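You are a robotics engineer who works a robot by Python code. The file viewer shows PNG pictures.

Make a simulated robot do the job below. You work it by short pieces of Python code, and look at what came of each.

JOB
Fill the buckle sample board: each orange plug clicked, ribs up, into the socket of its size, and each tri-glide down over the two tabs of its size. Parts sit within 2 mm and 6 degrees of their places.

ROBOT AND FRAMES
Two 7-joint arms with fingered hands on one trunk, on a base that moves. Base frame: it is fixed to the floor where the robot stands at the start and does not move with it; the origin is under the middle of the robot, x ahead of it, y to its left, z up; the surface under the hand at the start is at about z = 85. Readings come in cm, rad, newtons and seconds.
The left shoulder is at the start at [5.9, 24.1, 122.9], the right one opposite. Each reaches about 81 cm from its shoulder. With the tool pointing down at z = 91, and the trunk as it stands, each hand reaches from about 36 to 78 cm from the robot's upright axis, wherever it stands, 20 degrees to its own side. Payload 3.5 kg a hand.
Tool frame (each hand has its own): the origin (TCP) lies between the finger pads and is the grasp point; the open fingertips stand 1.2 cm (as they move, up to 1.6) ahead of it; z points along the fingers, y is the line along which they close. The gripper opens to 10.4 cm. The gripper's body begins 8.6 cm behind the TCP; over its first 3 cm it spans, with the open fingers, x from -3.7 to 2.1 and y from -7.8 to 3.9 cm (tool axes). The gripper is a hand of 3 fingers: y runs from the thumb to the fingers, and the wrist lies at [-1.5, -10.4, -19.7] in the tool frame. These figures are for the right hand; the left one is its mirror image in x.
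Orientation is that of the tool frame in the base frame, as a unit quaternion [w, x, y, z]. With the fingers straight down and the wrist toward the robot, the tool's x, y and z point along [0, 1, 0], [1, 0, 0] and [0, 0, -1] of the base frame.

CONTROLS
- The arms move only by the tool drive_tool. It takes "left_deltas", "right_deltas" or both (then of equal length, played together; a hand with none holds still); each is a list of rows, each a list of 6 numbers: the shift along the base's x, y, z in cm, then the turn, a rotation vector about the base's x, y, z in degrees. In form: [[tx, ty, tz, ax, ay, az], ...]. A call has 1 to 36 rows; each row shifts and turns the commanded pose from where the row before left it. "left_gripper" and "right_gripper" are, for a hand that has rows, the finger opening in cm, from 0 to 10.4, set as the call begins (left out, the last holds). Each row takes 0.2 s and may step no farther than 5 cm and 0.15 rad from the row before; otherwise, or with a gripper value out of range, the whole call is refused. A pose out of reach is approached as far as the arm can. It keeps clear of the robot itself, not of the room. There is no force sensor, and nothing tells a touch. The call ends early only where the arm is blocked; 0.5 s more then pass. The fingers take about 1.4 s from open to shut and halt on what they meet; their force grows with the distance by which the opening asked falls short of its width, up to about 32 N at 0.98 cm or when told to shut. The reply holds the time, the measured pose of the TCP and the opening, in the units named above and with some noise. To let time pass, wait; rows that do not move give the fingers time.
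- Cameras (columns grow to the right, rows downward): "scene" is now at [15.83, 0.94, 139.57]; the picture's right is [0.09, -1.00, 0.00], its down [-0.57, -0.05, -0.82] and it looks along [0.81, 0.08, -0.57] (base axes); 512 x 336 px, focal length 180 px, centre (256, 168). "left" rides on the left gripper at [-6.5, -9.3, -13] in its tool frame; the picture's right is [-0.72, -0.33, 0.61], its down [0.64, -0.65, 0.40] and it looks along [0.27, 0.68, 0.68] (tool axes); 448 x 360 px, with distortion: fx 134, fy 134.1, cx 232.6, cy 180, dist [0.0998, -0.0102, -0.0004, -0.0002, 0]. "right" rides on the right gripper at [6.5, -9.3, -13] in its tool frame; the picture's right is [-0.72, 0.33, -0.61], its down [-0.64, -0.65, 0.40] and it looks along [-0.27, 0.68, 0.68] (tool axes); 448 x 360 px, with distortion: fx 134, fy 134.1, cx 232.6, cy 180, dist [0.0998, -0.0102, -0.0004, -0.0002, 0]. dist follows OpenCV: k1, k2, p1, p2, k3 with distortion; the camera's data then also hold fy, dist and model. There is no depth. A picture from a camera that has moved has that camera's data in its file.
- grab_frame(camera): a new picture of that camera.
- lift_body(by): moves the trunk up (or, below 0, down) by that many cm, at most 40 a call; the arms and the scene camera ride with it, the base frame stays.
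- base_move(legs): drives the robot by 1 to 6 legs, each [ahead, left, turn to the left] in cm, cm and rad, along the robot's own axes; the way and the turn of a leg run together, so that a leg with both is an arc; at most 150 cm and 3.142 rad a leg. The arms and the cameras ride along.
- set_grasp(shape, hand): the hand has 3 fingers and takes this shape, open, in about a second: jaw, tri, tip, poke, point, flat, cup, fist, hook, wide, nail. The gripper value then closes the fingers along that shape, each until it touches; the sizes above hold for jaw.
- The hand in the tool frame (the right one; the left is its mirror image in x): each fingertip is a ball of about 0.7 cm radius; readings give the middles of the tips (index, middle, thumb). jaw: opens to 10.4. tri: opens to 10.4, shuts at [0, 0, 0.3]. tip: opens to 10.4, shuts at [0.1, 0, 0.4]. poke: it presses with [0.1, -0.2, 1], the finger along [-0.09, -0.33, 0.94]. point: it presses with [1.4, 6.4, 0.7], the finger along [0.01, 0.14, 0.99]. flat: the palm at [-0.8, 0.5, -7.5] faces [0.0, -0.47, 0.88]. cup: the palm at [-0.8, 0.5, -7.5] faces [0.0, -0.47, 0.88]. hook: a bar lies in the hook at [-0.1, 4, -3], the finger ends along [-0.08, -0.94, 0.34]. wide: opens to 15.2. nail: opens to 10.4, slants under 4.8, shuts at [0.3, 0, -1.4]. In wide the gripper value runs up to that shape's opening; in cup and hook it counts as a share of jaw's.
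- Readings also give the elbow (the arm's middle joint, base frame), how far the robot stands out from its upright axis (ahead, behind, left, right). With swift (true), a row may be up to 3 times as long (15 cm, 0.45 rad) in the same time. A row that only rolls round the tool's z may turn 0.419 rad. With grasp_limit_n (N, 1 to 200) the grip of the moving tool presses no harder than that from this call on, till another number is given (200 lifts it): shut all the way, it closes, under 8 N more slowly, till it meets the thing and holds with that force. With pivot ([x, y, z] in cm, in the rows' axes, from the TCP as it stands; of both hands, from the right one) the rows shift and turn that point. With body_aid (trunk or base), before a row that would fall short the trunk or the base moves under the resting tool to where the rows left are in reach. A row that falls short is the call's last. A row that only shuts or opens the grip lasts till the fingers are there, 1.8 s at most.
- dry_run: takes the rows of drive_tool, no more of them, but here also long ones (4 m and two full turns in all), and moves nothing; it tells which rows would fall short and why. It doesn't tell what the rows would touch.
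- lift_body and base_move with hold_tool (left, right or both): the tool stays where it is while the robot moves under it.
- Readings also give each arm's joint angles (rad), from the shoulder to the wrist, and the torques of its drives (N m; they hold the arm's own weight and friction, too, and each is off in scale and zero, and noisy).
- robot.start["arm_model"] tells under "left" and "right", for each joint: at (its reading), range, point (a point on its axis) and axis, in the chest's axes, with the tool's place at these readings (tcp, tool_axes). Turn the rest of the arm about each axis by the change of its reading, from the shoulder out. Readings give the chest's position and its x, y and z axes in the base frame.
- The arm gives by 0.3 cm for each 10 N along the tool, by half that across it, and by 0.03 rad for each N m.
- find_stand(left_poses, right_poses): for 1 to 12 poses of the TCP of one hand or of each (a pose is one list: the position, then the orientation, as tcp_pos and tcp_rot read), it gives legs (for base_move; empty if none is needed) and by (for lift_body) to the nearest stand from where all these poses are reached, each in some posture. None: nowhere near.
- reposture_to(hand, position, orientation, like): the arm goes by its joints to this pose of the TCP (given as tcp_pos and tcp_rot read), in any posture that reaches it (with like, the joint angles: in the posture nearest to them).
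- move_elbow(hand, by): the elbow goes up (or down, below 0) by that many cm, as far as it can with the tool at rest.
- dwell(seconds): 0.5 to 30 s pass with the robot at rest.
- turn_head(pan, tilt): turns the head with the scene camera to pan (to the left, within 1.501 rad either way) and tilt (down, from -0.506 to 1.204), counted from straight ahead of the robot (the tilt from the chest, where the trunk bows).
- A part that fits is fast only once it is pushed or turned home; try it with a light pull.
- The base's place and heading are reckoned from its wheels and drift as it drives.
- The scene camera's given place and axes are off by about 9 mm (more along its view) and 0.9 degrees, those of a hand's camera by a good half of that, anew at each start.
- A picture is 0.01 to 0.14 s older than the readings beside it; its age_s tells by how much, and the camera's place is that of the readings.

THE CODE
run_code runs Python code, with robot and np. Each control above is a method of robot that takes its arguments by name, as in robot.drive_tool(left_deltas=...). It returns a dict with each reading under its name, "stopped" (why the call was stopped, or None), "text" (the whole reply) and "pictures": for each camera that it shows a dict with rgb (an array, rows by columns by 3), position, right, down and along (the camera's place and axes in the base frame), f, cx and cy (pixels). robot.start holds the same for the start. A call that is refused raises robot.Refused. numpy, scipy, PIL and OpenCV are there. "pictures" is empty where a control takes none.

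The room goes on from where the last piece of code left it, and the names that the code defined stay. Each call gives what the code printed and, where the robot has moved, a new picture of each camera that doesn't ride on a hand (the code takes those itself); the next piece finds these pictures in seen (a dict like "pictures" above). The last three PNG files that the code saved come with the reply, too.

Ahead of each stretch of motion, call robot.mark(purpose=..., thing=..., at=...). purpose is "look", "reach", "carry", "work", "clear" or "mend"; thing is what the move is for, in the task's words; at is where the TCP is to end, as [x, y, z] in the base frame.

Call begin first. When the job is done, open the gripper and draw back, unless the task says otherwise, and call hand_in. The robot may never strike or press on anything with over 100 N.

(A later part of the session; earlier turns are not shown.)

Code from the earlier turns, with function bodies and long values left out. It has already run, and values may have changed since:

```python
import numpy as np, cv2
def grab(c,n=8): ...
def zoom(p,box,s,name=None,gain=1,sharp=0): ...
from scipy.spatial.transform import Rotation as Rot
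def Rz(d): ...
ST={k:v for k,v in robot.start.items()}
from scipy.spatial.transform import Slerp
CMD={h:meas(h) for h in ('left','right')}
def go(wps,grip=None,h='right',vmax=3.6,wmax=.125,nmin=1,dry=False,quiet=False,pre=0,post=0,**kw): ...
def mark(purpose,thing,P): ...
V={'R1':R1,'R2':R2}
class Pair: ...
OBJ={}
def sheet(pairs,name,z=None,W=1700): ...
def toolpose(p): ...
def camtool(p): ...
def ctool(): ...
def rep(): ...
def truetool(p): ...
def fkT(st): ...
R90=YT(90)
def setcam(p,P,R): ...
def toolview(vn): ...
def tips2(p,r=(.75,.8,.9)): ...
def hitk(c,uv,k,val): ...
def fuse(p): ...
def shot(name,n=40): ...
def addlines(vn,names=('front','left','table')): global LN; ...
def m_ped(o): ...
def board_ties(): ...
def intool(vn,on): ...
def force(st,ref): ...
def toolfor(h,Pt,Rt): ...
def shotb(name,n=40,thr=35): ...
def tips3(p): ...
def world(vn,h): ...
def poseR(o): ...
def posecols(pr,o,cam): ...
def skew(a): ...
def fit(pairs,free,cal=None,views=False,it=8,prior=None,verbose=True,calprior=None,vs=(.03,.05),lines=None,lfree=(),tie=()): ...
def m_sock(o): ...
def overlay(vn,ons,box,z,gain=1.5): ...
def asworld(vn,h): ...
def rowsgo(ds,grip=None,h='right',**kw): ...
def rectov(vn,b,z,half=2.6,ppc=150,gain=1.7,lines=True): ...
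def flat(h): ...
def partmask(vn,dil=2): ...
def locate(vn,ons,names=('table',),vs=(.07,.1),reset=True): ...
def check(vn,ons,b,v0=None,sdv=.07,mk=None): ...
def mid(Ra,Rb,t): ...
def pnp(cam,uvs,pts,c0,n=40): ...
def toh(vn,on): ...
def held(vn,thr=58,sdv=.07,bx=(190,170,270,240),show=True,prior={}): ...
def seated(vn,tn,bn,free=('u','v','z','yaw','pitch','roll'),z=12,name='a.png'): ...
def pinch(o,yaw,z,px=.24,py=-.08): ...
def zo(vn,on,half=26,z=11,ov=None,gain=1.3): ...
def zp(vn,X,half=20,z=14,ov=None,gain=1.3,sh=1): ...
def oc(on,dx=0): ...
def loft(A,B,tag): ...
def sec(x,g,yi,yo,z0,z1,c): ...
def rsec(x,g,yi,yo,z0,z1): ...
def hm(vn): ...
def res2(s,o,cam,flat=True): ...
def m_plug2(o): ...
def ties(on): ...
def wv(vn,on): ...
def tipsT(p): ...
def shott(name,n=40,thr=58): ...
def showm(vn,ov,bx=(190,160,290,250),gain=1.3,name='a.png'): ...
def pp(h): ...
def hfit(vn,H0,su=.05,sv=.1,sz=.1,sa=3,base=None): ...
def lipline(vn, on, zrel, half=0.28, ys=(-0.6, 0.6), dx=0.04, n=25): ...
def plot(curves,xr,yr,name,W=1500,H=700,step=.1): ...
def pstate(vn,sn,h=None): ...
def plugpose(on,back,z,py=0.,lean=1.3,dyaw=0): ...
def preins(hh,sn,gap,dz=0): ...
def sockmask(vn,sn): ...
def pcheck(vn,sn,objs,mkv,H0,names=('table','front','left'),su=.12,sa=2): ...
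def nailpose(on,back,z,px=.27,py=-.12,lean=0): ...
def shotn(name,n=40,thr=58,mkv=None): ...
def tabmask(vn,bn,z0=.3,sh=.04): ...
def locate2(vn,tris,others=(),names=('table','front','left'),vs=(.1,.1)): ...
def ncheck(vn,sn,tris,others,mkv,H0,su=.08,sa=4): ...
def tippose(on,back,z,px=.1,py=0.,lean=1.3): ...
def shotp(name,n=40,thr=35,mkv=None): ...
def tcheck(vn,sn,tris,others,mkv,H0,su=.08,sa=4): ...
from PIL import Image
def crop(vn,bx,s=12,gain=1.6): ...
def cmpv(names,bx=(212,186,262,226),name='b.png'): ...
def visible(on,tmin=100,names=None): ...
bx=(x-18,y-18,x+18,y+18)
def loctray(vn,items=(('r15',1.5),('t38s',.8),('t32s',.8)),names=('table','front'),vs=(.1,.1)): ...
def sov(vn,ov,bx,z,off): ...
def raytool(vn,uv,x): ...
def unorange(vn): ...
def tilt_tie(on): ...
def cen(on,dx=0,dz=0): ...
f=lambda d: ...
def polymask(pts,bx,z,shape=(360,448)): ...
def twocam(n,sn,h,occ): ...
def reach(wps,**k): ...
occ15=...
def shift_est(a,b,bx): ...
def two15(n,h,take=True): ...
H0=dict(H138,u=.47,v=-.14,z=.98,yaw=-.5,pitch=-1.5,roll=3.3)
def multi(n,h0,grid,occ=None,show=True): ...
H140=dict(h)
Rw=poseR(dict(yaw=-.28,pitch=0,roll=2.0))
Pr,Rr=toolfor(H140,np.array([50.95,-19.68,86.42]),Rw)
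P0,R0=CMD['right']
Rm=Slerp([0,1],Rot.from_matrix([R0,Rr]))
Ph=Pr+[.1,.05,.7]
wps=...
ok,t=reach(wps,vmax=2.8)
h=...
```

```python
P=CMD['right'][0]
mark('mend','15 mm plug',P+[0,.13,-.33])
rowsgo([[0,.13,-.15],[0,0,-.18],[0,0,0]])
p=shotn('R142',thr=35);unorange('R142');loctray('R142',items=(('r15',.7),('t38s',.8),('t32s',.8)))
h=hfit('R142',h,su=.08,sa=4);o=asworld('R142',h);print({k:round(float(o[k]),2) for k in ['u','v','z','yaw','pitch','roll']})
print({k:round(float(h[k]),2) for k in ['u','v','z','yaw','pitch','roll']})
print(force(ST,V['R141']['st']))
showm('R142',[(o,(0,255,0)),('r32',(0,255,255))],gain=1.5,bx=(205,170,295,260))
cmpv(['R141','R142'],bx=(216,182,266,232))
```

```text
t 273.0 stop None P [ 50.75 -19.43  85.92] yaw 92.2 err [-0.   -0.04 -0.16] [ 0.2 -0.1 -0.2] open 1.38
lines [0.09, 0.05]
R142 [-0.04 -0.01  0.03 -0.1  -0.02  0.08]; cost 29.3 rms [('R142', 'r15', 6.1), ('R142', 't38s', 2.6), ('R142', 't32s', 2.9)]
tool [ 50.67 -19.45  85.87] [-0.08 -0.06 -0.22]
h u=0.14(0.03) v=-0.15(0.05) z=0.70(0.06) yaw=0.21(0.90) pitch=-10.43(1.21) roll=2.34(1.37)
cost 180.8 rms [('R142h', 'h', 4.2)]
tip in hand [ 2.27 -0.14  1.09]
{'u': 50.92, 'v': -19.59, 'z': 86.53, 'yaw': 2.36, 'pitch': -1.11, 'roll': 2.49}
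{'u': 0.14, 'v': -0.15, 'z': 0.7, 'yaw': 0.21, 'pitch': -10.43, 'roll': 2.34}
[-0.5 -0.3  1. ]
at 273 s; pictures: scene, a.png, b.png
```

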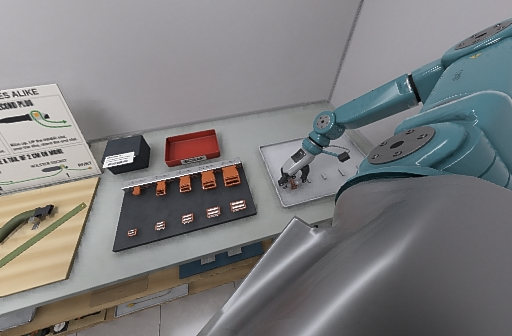

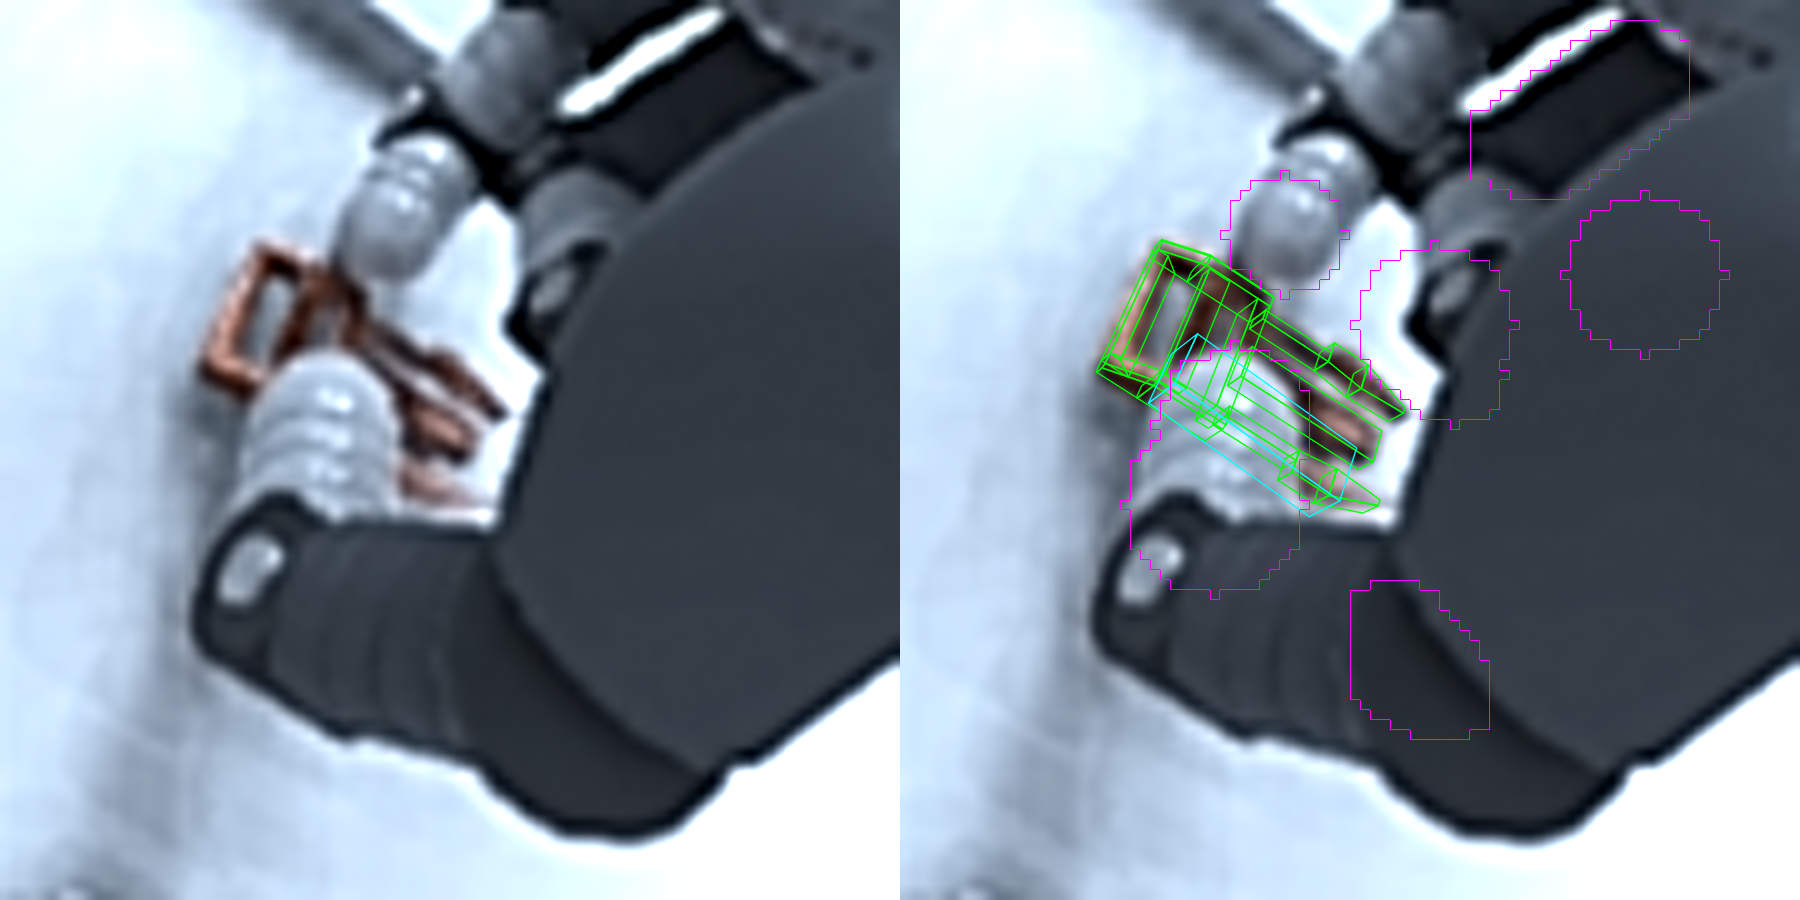

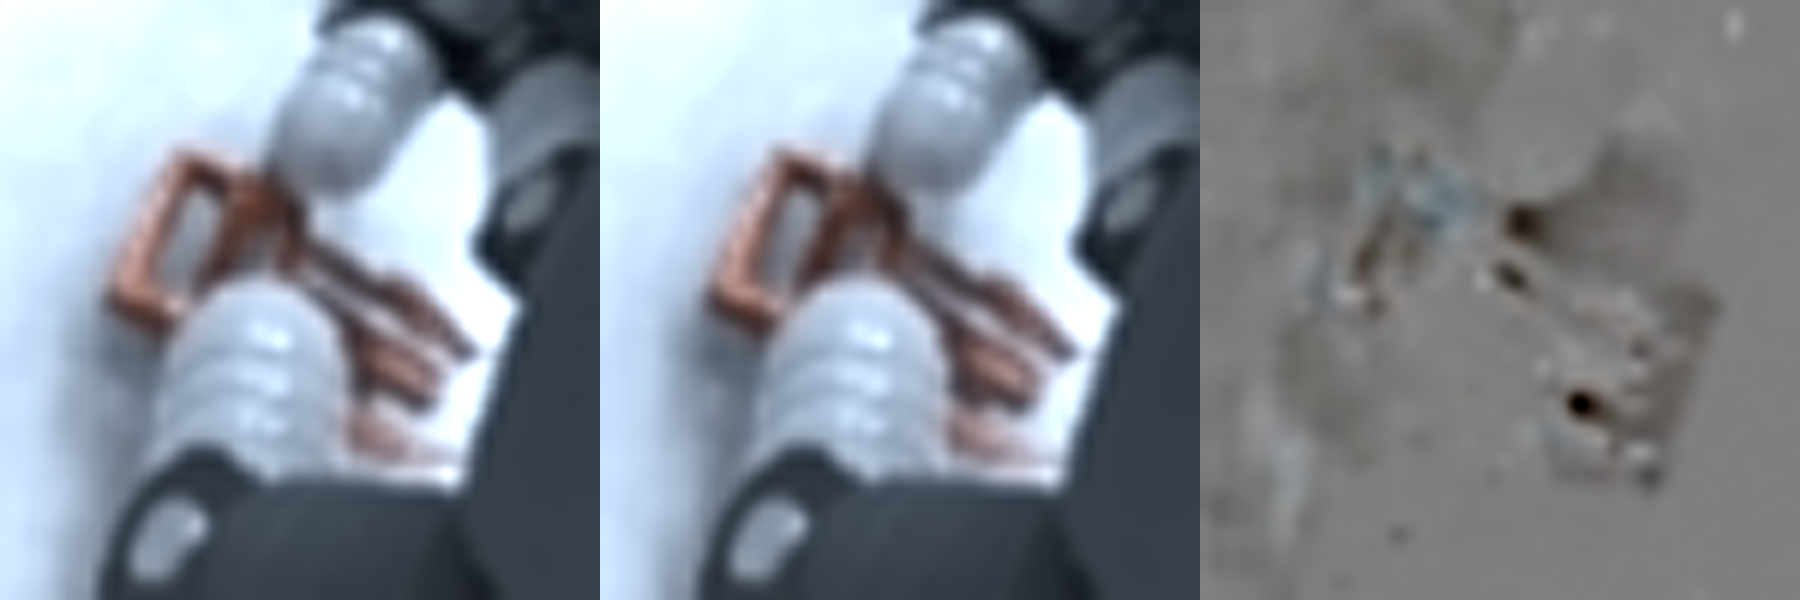

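```python
rowsgo([[0.03,-.05,-.16],[0,0,0]])
p=shotn('R143',thr=35,mkv='R141');unorange('R143');loctray('R143',items=(('r15',.7),('t38s',.8),('t32s',.8)))
h=hfit('R143',h,su=.08,sa=4);o=asworld('R143',h);print({k:round(float(o[k]),2) for k in ['u','v','z','yaw','pitch','roll']})
print({k:round(float(h[k]),2) for k in ['u','v','z','yaw','pitch','roll']})
print(force(ST,V['R141']['st']))
cmpv(['R142','R143'],bx=(216,182,266,232))
V['S143']=grab('scene',30)
print(bx)
im=overlay('S143',[(o,(0,255,0)),('r32',(0,255,255))],bx,16,1.2)
Image.fromarray(np.hstack([zoom(V['S143'],bx,16,None,1.2,1),np.array(im)])).save('a.png')
```

```text
t 273.9 stop None P [ 50.87 -19.46  85.81] yaw 92.2 err [ 0.09 -0.02 -0.11] [ 0.2 -0.1 -0.2] open 1.51
lines [0.06, 0.07]
R143 [-0.02 -0.05 -0.02 -0.04  0.    0.05]; cost 30.8 rms [('R143', 'r15', 6.7), ('R143', 't38s', 2.7), ('R143', 't32s', 2.6)]
tool [ 50.78 -19.48  85.8 ] [-0.   -0.04 -0.13]
h u=0.09(0.03) v=-0.14(0.05) z=0.69(0.06) yaw=0.09(0.87) pitch=-8.13(1.20) roll=2.97(1.47)
cost 147.7 rms [('R143h', 'h', 3.8)]
tip in hand [ 2.24 -0.13  1.  ]
{'u': 50.99, 'v': -19.61, 'z': 86.46, 'yaw': 2.23, 'pitch': 1.16, 'roll': 3.12}
{'u': 0.09, 'v': -0.14, 'z': 0.69, 'yaw': 0.09, 'pitch': -8.13, 'roll': 2.97}
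[-0.7 -0.3  2.1]
(273, 163, 309, 199)
at 274 s; pictures: scene, b.png, a.png
```

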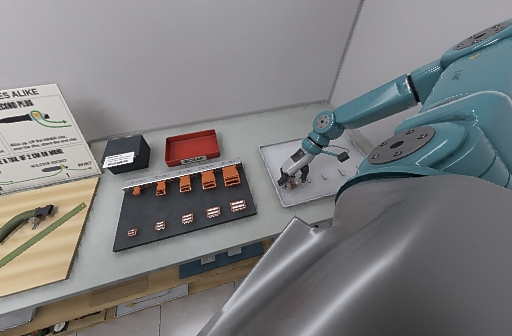

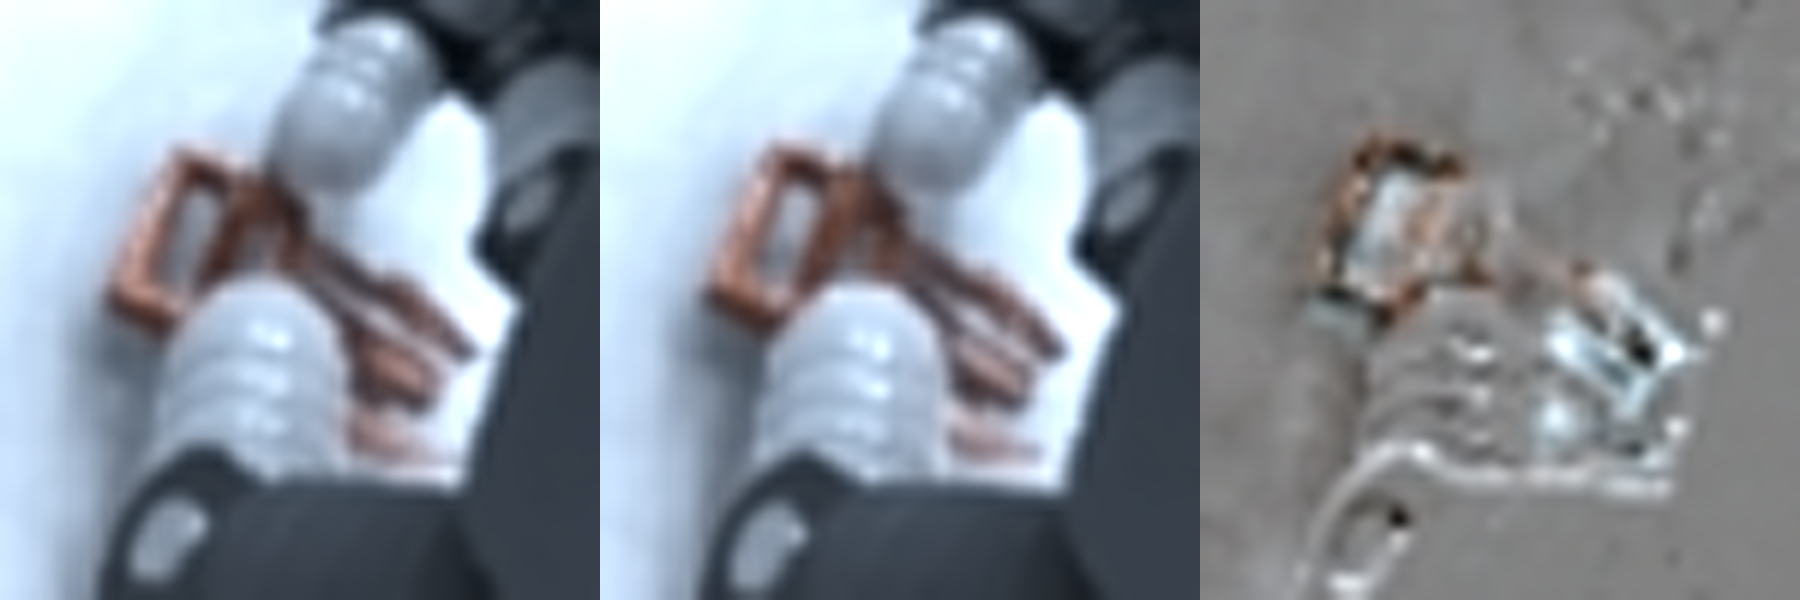

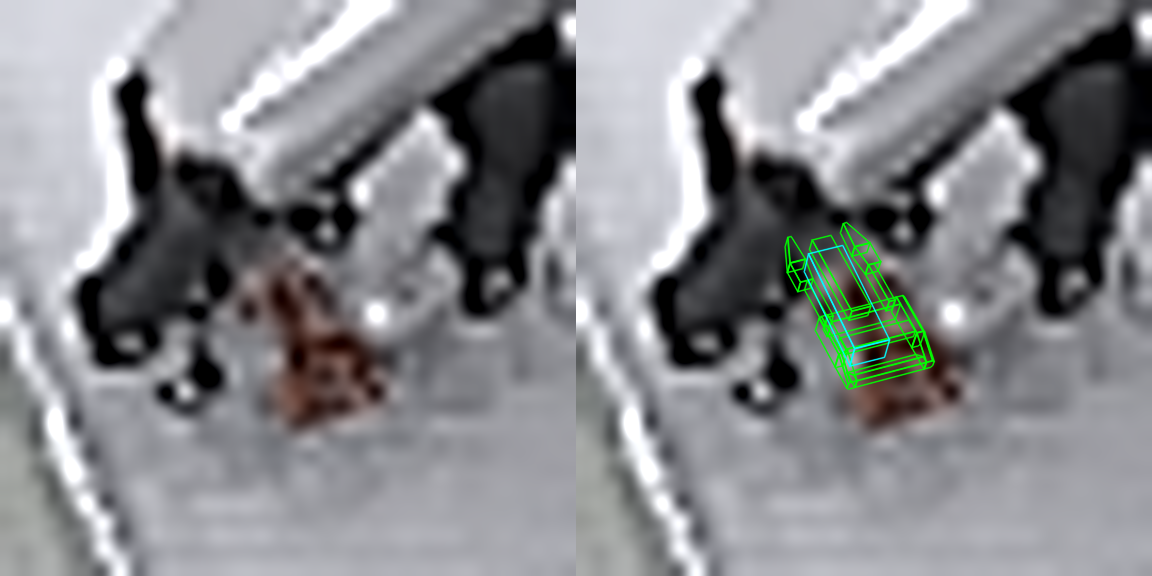

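```python
rowsgo([[0,0,0]],grip=2.6,grasp_limit_n=200)
p=shotn('R144',thr=35);unorange('R144');loctray('R144',items=(('r15',.7),('t38s',.8),('t32s',.8)))
h=hfit('R144',h,su=.12,sa=4);o=asworld('R144',h);print({k:round(float(o[k]),2) for k in ['u','v','z','yaw','pitch','roll']})
print({k:round(float(h[k]),2) for k in ['u','v','z','yaw','pitch','roll']})
print(force(ST,V['R141']['st']),ST['right_fingertips'])
cmpv(['R143','R144'],bx=(216,182,266,232))
showm('R144',[(o,(0,255,0)),('r32',(0,255,255))],gain=1.5,bx=(205,170,295,260))
```

```text
t 275.1 stop None P [ 50.87 -19.47  85.79] yaw 92.2 err [ 0.09 -0.03 -0.13] [ 0.2 -0.1 -0.2] open 2.69
lines [0.06, 0.07]
R144 [-0.02 -0.05 -0.01 -0.05  0.    0.05]; cost 34.3 rms [('R144', 'r15', 7.1), ('R144', 't38s', 2.8), ('R144', 't32s', 2.6)]
tool [ 50.78 -19.48  85.77] [ 0.   -0.05 -0.15]
h u=0.09(0.04) v=-0.14(0.05) z=0.72(0.06) yaw=2.63(0.69) pitch=-5.30(1.03) roll=1.81(1.24)
cost 203.4 rms [('R144h', 'h', 4.0)]
tip in hand [ 2.25 -0.04  0.92]
{'u': 50.99, 'v': -19.62, 'z': 86.47, 'yaw': 4.76, 'pitch': 3.99, 'roll': 2.38}
{'u': 0.09, 'v': -0.14, 'z': 0.72, 'yaw': 2.63, 'pitch': -5.3, 'roll': 1.81}
[-0.6 -0.4  0.6] [[0.26, 2.03, -1.37], [-0.91, -0.36, -4.75], [0.13, -2.15, -1.53]]
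at 275 s; pictures: scene, b.png, a.png
```

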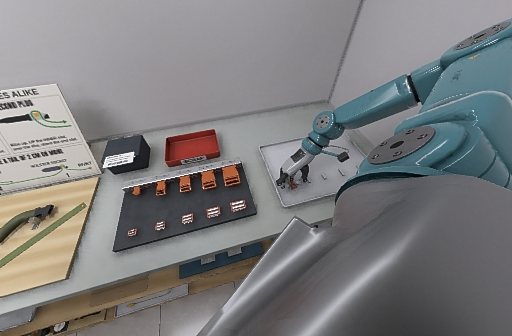

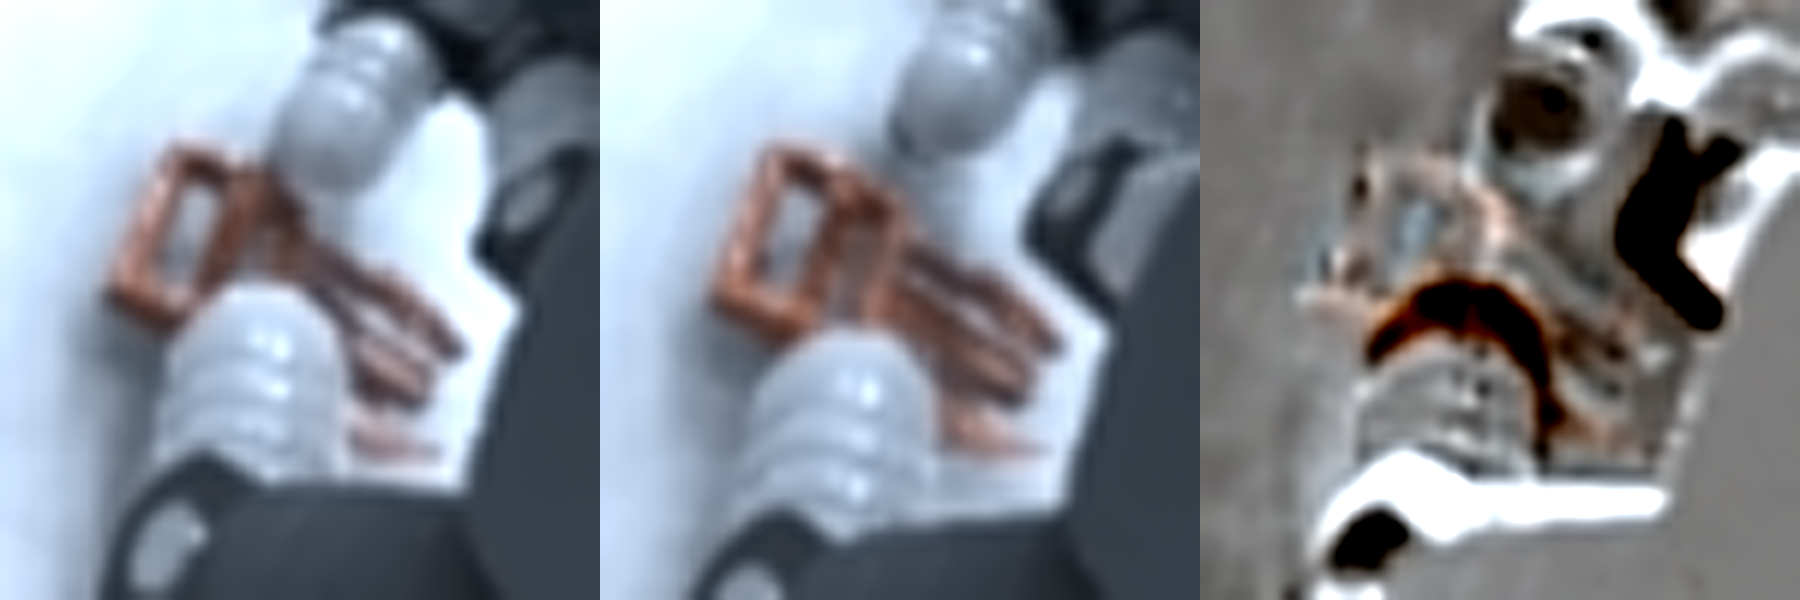

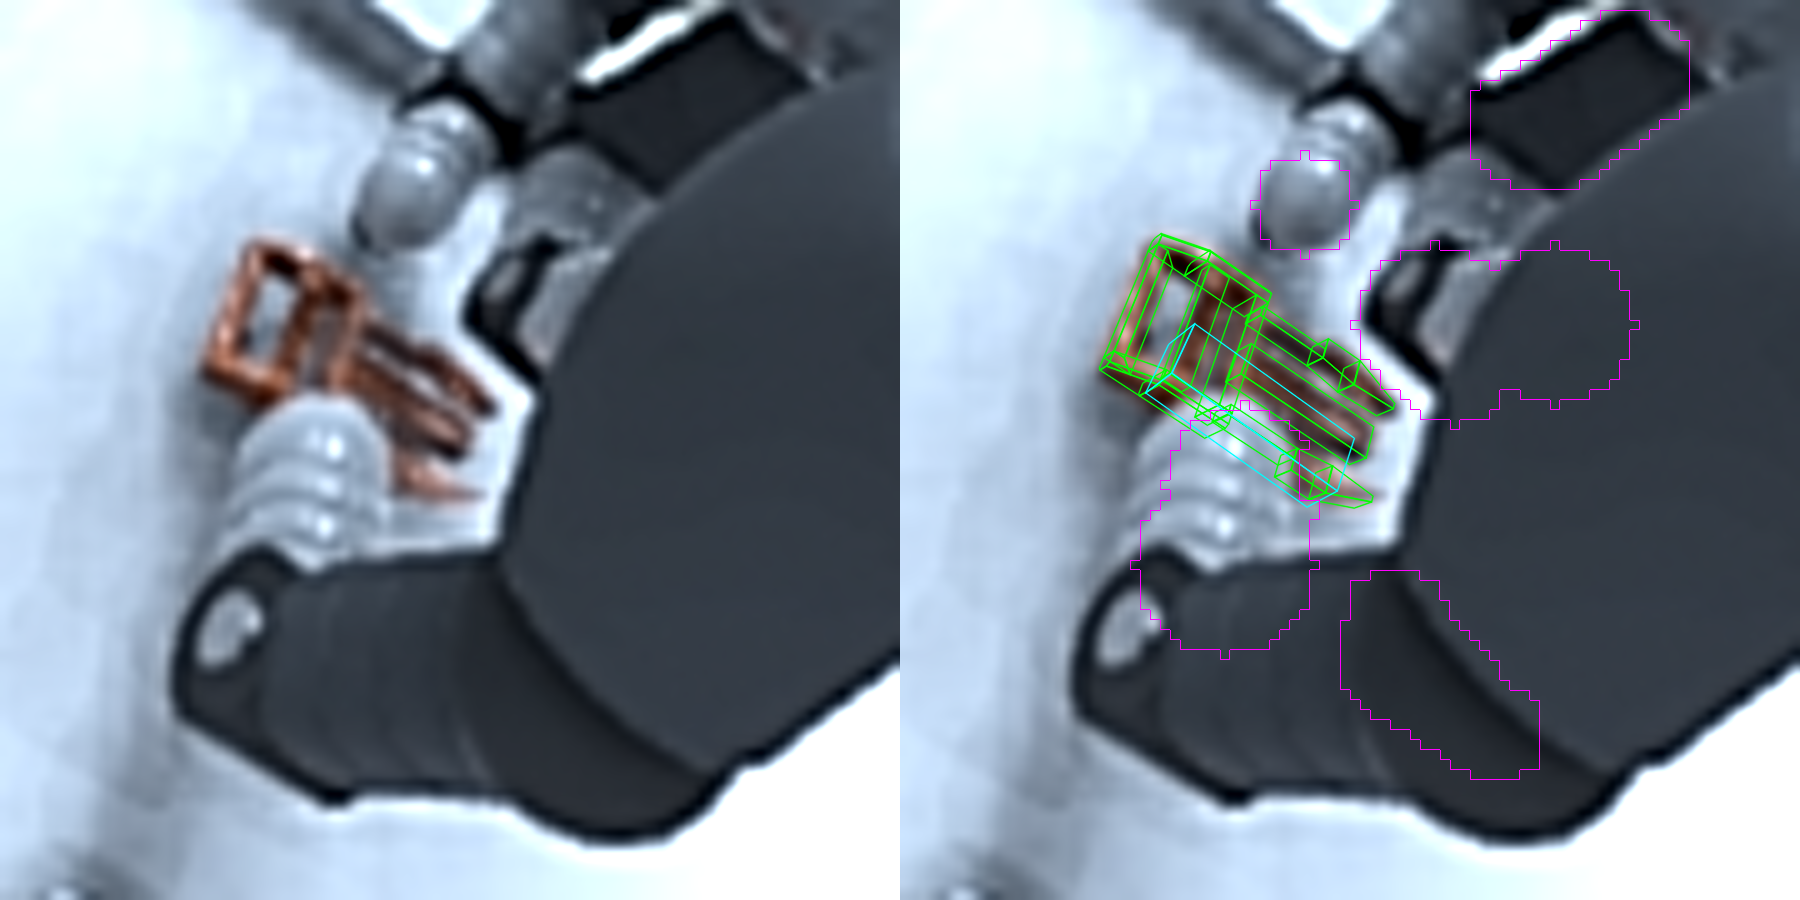

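```python
V['R144']['mask']|=V['R141']['mask']&(V['R144']['img'].mean(2)<70);unorange('R144')
OBJ['p15']=dict(o);OBJ['p15'].update(z=86.415,pitch=0,roll=0)
pr=Pair('R144','p15',w=2.5)
fit([pr],{'p15':['u','v','yaw']},it=10)
OBJ['tmp']=dict(OBJ['p15'])
pr2=Pair('R144','tmp',w=2.5)
fit([pr2],{'tmp':['u','v','yaw','pitch','roll']},it=10)
o=OBJ['p15']
Ht=dict(o,u=.47,v=-.06,z=1.37,yaw=0,pitch=0,roll=-2.5)
Pt,Rt=toolfor(Ht,[o['u'],o['v'],o['z']],Rz(o['yaw']))
print(Pt,np.round(Rot.from_matrix(Rt@R90.T).as_euler('ZYX',degrees=True),1))
print(truetool(V['R144'])[0],CMD['right'][0])
print(toh('R144','p15'))
showm('R144',[('p15',(0,255,0)),('r32',(0,255,255))],gain=1.5,bx=(215,180,275,240))
```

```text
p15 u=51.02(0.01) v=-19.58(0.01) yaw=2.95(0.51)
cost 210.4 rms [('R144', 'p15', 4.1)]
tmp u=51.01(0.01) v=-19.58(0.01) yaw=4.90(0.75) pitch=4.22(1.05) roll=2.39(1.30)
cost 194.1 rms [('R144', 'tmp', 4.0)]
[ 50.54532649 -19.48467164  85.0489211 ] [2.9 0.  2.5]
[ 50.78227865 -19.47976521  85.77300416] [ 50.78058588 -19.43420294  85.92181684]
{'m': 'plug2', 'u': np.float64(0.12782220725603688), 'v': np.float64(-0.10755327237189737), 'z': np.float64(0.6717377218432209), 'yaw': np.float64(0.8257385591153884), 'pitch': np.float64(-9.295900465076969), 'roll': np.float64(-0.2712881751527835), 'W': 1.9754242224258343, 'Lf': 1.5315125382403674, 'T': 0.5281214298074239, 's': 0.1905108563734036, 'fw': 0.18815114540460864, 'xm': 0.7456434387878373, 'bm': 0.30106191332453713, 'be': 0.14896586103911727, 'Lp': 2.1693978840486814, 'xs': 1.0009129971177386, 'ys': 0.7147868011081843, 'ws': 0.13305109292104716, 'tp': 0.3346371458699622, 'yo': 0.9399849673799668, 'yt': 0.655800873790264, 'wc': 0.44117205947165533, 'Lc': 1.9542315722239365, 'tc': 0.32888576606064124, 'zm': 0.23221676795866392, 'Tr': 0.4050133083531294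, 'zr': -0.07956716993106945, 'be2': 0.385072861809076, 'xk': 0.9596839737405031, 'yi': 0.5796213571901863, 'ym': 0.9395467365506034, 'zt': -0.019269837469169073, 'zb': -0.25917979325416013, 'tt': 0.33467129787166705, 'lam': 4, 'lw': 0.3, 'zp': 0, 'hp': 0, 'hb': 0}
at 275 s; pictures: a.png
```

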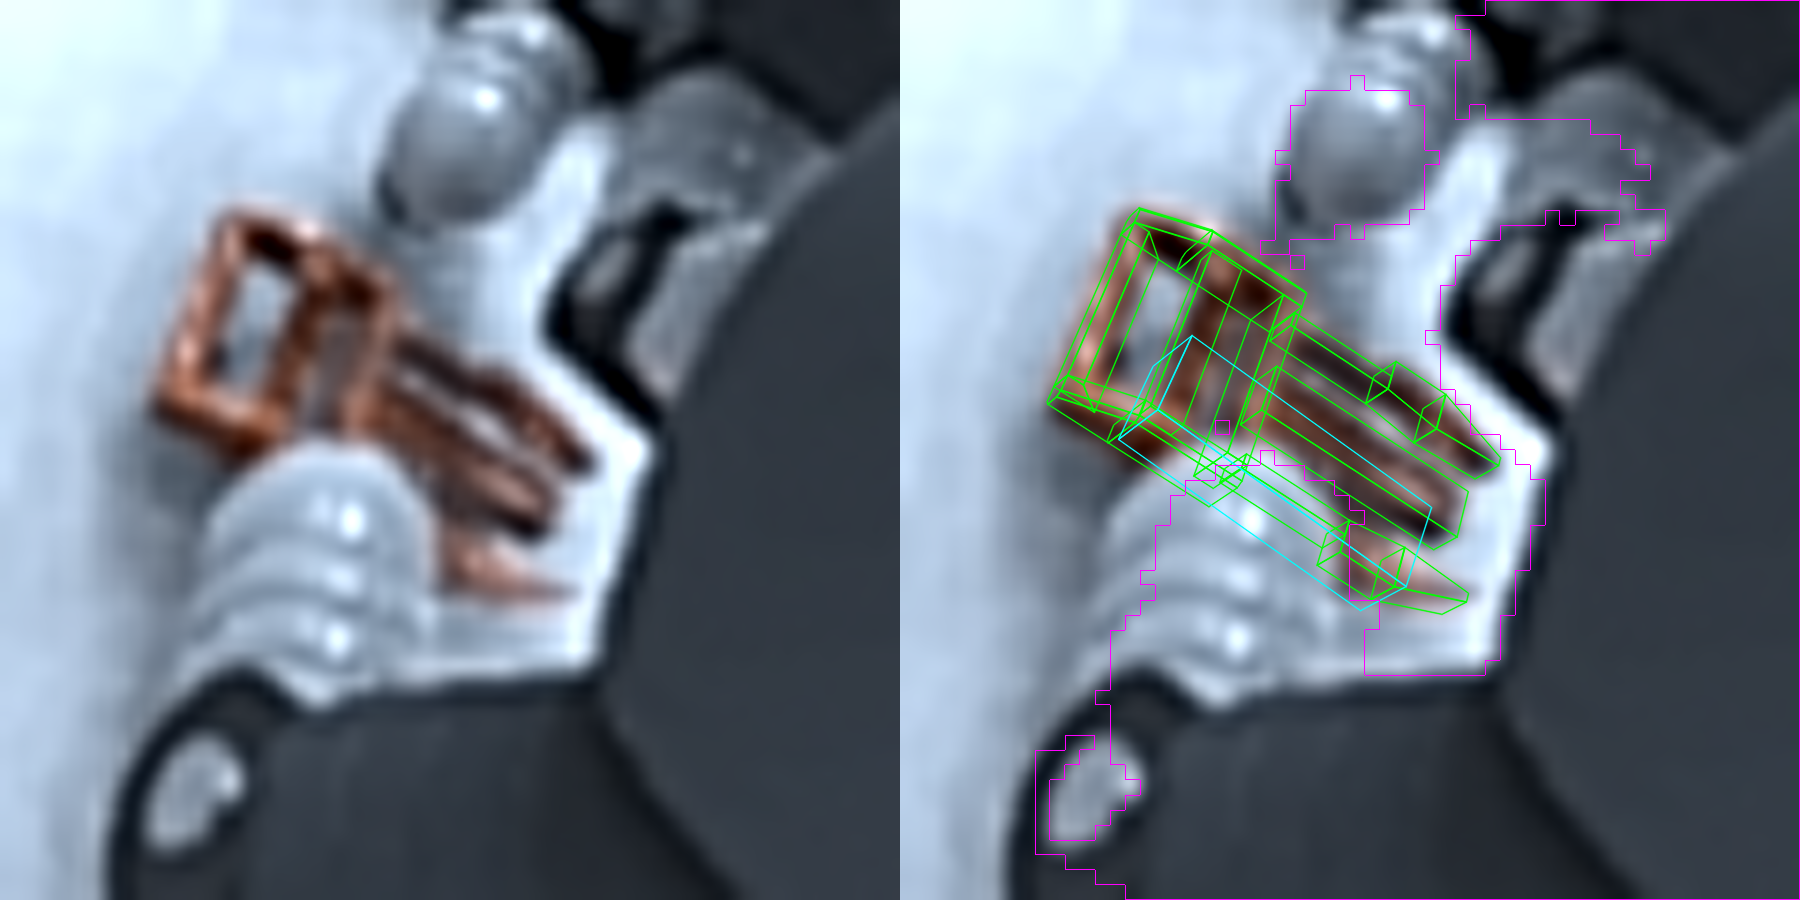

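```python
for k,o_ in OBJ.items():
    if k[0]=='r' and o_.get('m')=='box': print(k,{q:round(float(o_[q]),2) for q in ['u','v','z','yaw','W','L']})
Ht=dict(o,u=.38,v=-.06,z=1.35,yaw=0,pitch=0,roll=-2.5)
Pt,Rt=toolfor(Ht,[o['u'],o['v'],o['z']],Rz(o['yaw']))
Pc=Pt+[0,.04,.15]
print(Pc,reach([(Pc,Rt)],vmax=.35,wmax=.06))
Image.fromarray(zoom(V['R144'],(130,90,400,330),5,None,1.2,1)).save('a.png')
```

```text
r32 {'u': 51.64, 'v': -19.68, 'z': 86.15, 'yaw': -0.16, 'W': 2.52, 'L': 0.79}
r15 {'u': 51.56, 'v': -26.01, 'z': 86.15, 'yaw': -0.28, 'W': 1.62, 'L': 0.8}
r20 {'u': 51.51, 'v': -31.84, 'z': 86.27, 'yaw': -0.28, 'W': 1.95, 'L': 0.8}
r25 {'u': 51.02, 'v': -45.26, 'z': 86.27, 'yaw': 5.9, 'W': 2.26, 'L': 0.84}
r38 {'u': 51.4, 'v': -38.6, 'z': 86.27, 'yaw': -0.28, 'W': 2.9, 'L': 0.8}
[ 50.63525241 -19.44091807  85.21890206] (True, 'every row is in reach')
at 275 s; pictures: scene, a.png
```

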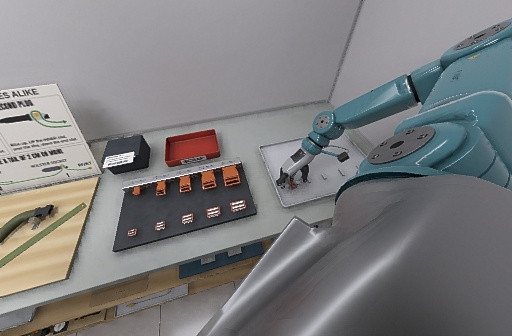

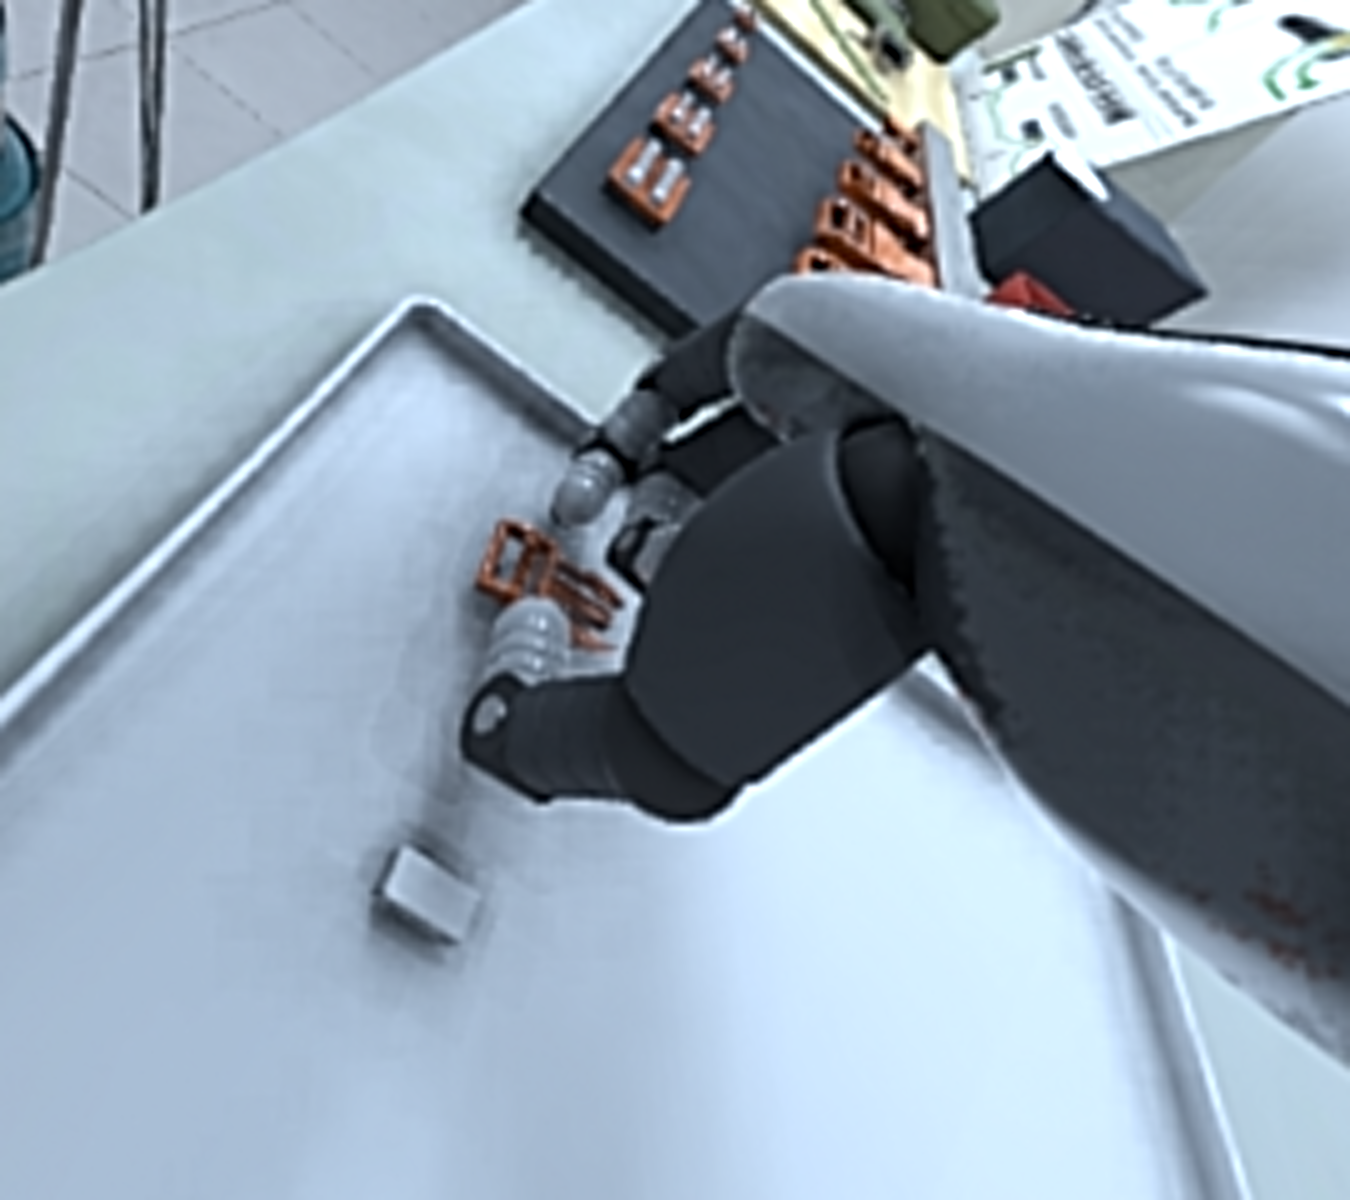

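```python
mark('mend','15 mm plug',Pc)
go([(Pc,Rt)],vmax=.3,wmax=.05,post=1)
p=shotn('R145',thr=35,mkv='R144');unorange('R145');loctray('R145',items=(('r15',.7),('t38s',.8),('t32s',.8)))
OBJ['tmp']=dict(OBJ['p15'])
fit([Pair('R145','tmp',w=2.5)],{'tmp':['u','v','yaw']},it=10)
hh=toh('R145','tmp');print({k:round(float(hh[k]),2) for k in ['u','v','z','yaw','pitch','roll']})
print(force(ST,V['R144']['st']),ST['right_fingertips'])
showm('R145',[('tmp',(0,255,0)),('r32',(0,255,255))],gain=1.5,bx=(210,175,280,245))
```

```text
t 276.4 stop None P [ 50.7  -19.47  85.08] yaw 92.8 err [ 0.07 -0.03 -0.14] [ 0.5 -0.1 -0.1] open 2.69
lines [0.1, 0.05]
R145 [-0.09 -0.03 -0.03 -0.02  0.01  0.07]; cost 32.0 rms [('R145', 'r15', 6.2), ('R145', 't38s', 2.6), ('R145', 't32s', 3.5)]
tool [ 50.7  -19.5   85.06] [ 0.06 -0.06 -0.16]
tmp u=50.99(0.01) v=-19.64(0.02) yaw=3.47(0.68)
cost 220.2 rms [('R145', 'tmp', 4.3)]
{'u': 0.29, 'v': -0.08, 'z': 1.36, 'yaw': 0.69, 'pitch': 0.02, 'roll': -3.04}
[ 0.6 -0.3  1.1] [[0.26, 2.03, -1.37], [-0.91, -0.37, -4.68], [0.13, -2.15, -1.53]]
at 276 s; pictures: scene, a.png
```

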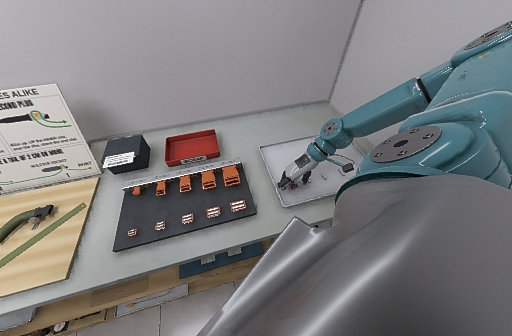

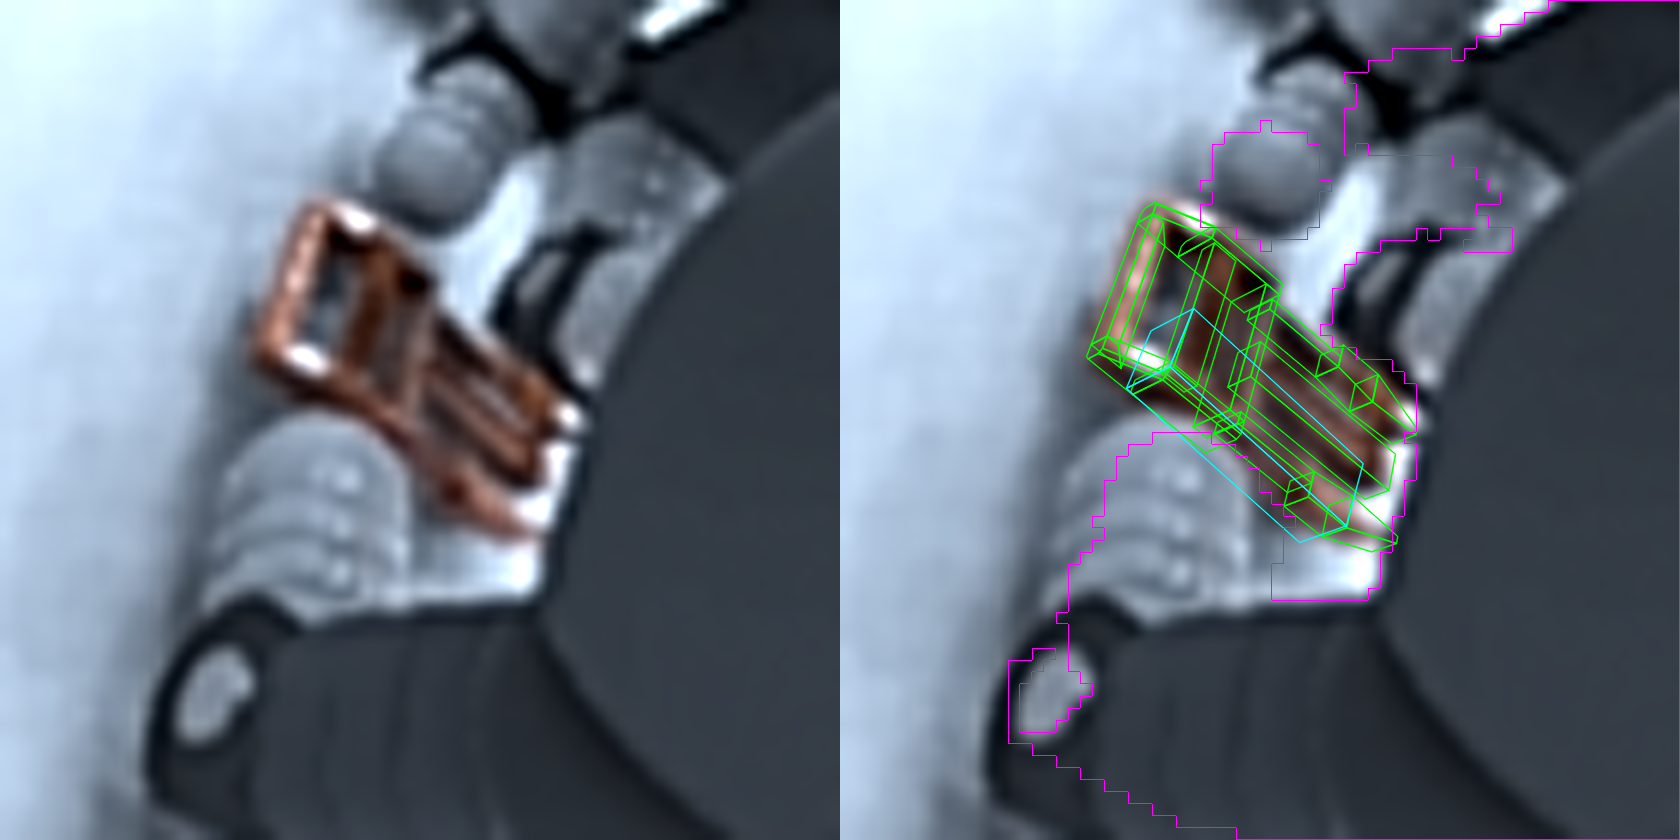

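```python
rowsgo([[-.14,0,0]])
rowsgo([[0,0,0]],grip=0,grasp_limit_n=7)
p=shotn('R146',thr=35);V['R146']['mask']|=V['R141']['mask']&(V['R146']['img'].mean(2)<70);unorange('R146');loctray('R146',items=(('r15',.7),('t38s',.8),('t32s',.8)))
h=hfit('R146',dict(hh,u=hh['u']+.08),su=.12,sa=4)
o=asworld('R146',h);print({k:round(float(o[k]),2) for k in ['u','v','z','yaw','pitch','roll']})
print(force(ST,V['R144']['st']),ST['right_fingertips'])
showm('R146',[(o,(0,255,0))],gain=1.5,bx=(210,175,280,245))
```

```text
t 277.1 stop None P [ 50.46 -19.5   84.96] yaw 92.7 err [-0.03 -0.06 -0.26] [ 0.4  0.1 -0.2] open 2.69
t 278.4 stop None P [ 50.65 -19.45  85.09] yaw 92.7 err [ 0.15 -0.   -0.13] [ 0.4  0.1 -0.2] open 1.66
lines [0.09, 0.06]
R146 [ 0.03 -0.08  0.01 -0.02 -0.06 -0.05]; cost 27.2 rms [('R146', 'r15', 5.2), ('R146', 't38s', 3.0), ('R146', 't32s', 3.6)]
tool [ 50.59 -19.42  85.12] [ 0.09  0.02 -0.1 ]
h u=0.40(0.04) v=-0.01(0.06) z=1.39(0.07) yaw=-0.48(1.00) pitch=3.03(1.01) roll=-2.11(1.22)
cost 166.2 rms [('R146h', 'h', 4.2)]
tip in hand [ 2.56 -0.03  1.27]
{'u': 50.99, 'v': -19.48, 'z': 86.51, 'yaw': 2.51, 'pitch': 3.13, 'roll': 0.83}
[ 0.6 -0.7  2.3] [[0.21, 1.35, -1.4], [-0.81, -0.43, -5.2], [0.26, -1.57, -1.63]]
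at 278 s; pictures: scene, a.png
```

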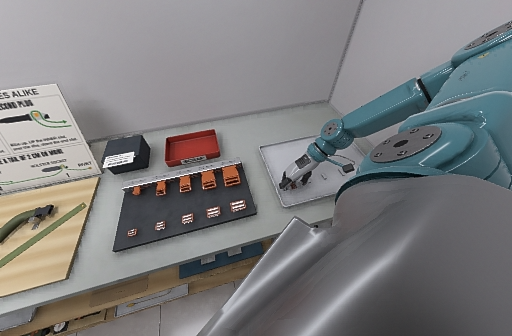

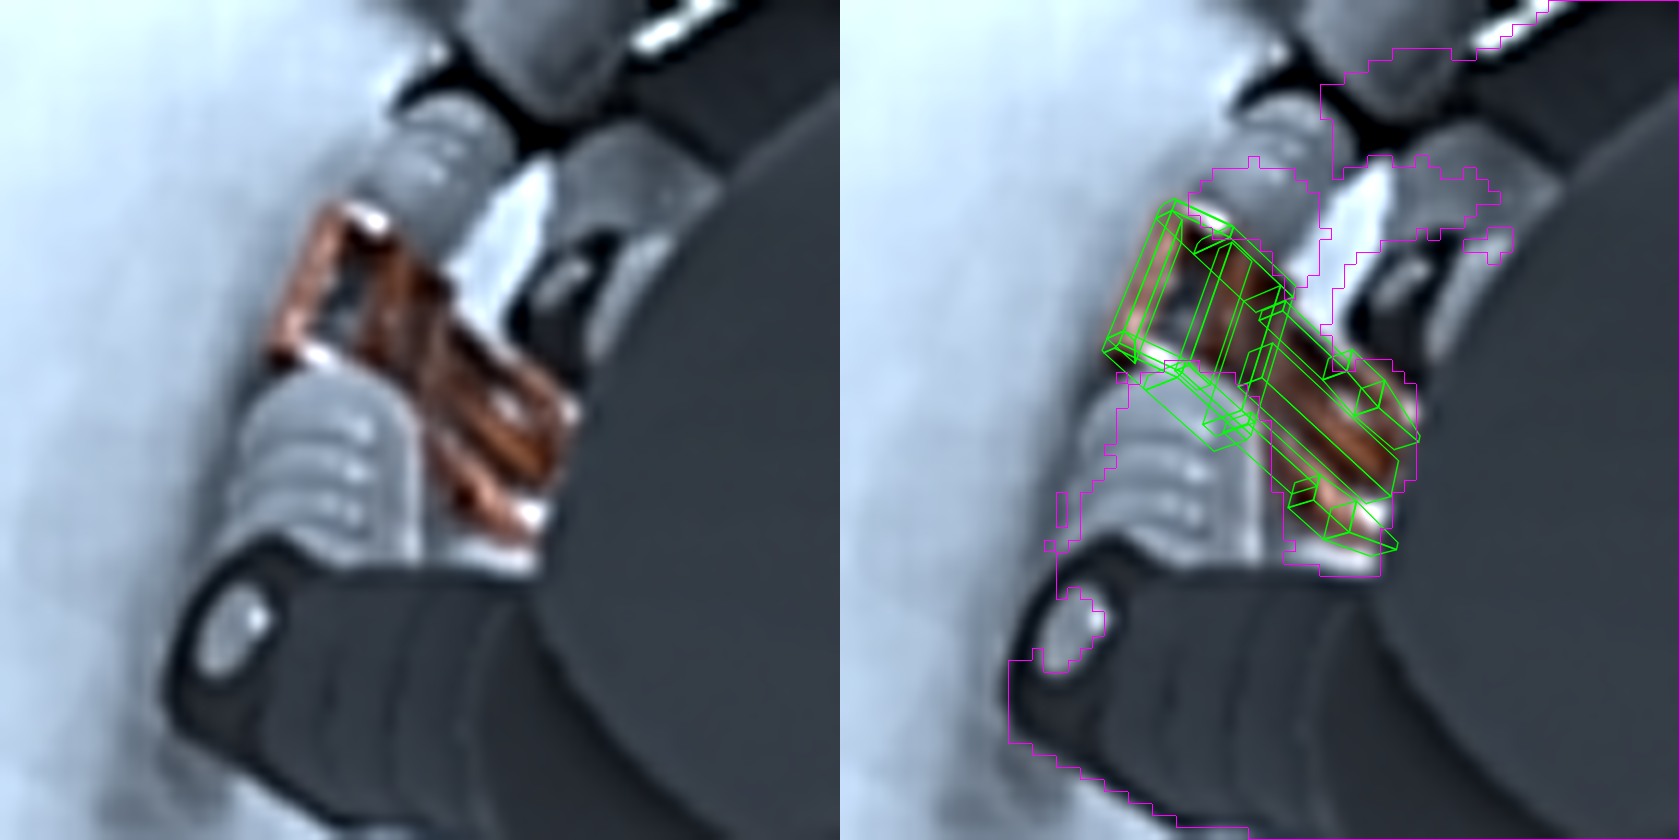

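```python
P,R=CMD['right']
Pp,Rp=preins(h,'s15',0.6,dz=0)
mark('carry','15 mm plug',Pp)
rowsgo([[0,0,.5],[0,0,.8],[0,0,.9],[0,0,.8]])
p=shotn('R147',thr=35);V['R147']['mask']|=V['R146']['mask'];unorange('R147')
h=hfit('R147',h,su=.12,sa=4)
print(ST['right_fingertips'],V['R119']['st']['right_fingertips'],V['R119']['st']['right_opening'])
showm('R147',[(asworld('R147',h),(0,255,0))],gain=1.5,bx=(210,175,280,245))
cmpv(['R146','R147'],bx=(220,182,270,232))
```

```text
[57.32 29.76 86.89] [ 0.1 -3.   2.1]
t 279.6 stop None P [ 50.69 -19.43  88.26] yaw 92.7 err [0.2  0.01 0.04] [ 0.4  0.1 -0.2] open 1.55
h u=0.40(0.04) v=-0.05(0.05) z=1.43(0.06) yaw=1.90(0.69) pitch=2.64(0.72) roll=-1.84(0.81)
cost 177.0 rms [('R147h', 'h', 4.4)]
tip in hand [2.57 0.02 1.33]
[[0.21, 1.35, -1.4], [-0.83, -0.35, -5.79], [0.34, -1.67, -1.52]] [[0.33, 1.74, -1.29], [-0.85, -0.38, -5.79], [0.32, -2.0, -1.5]] 1.97
at 280 s; pictures: scene, a.png, b.png
```

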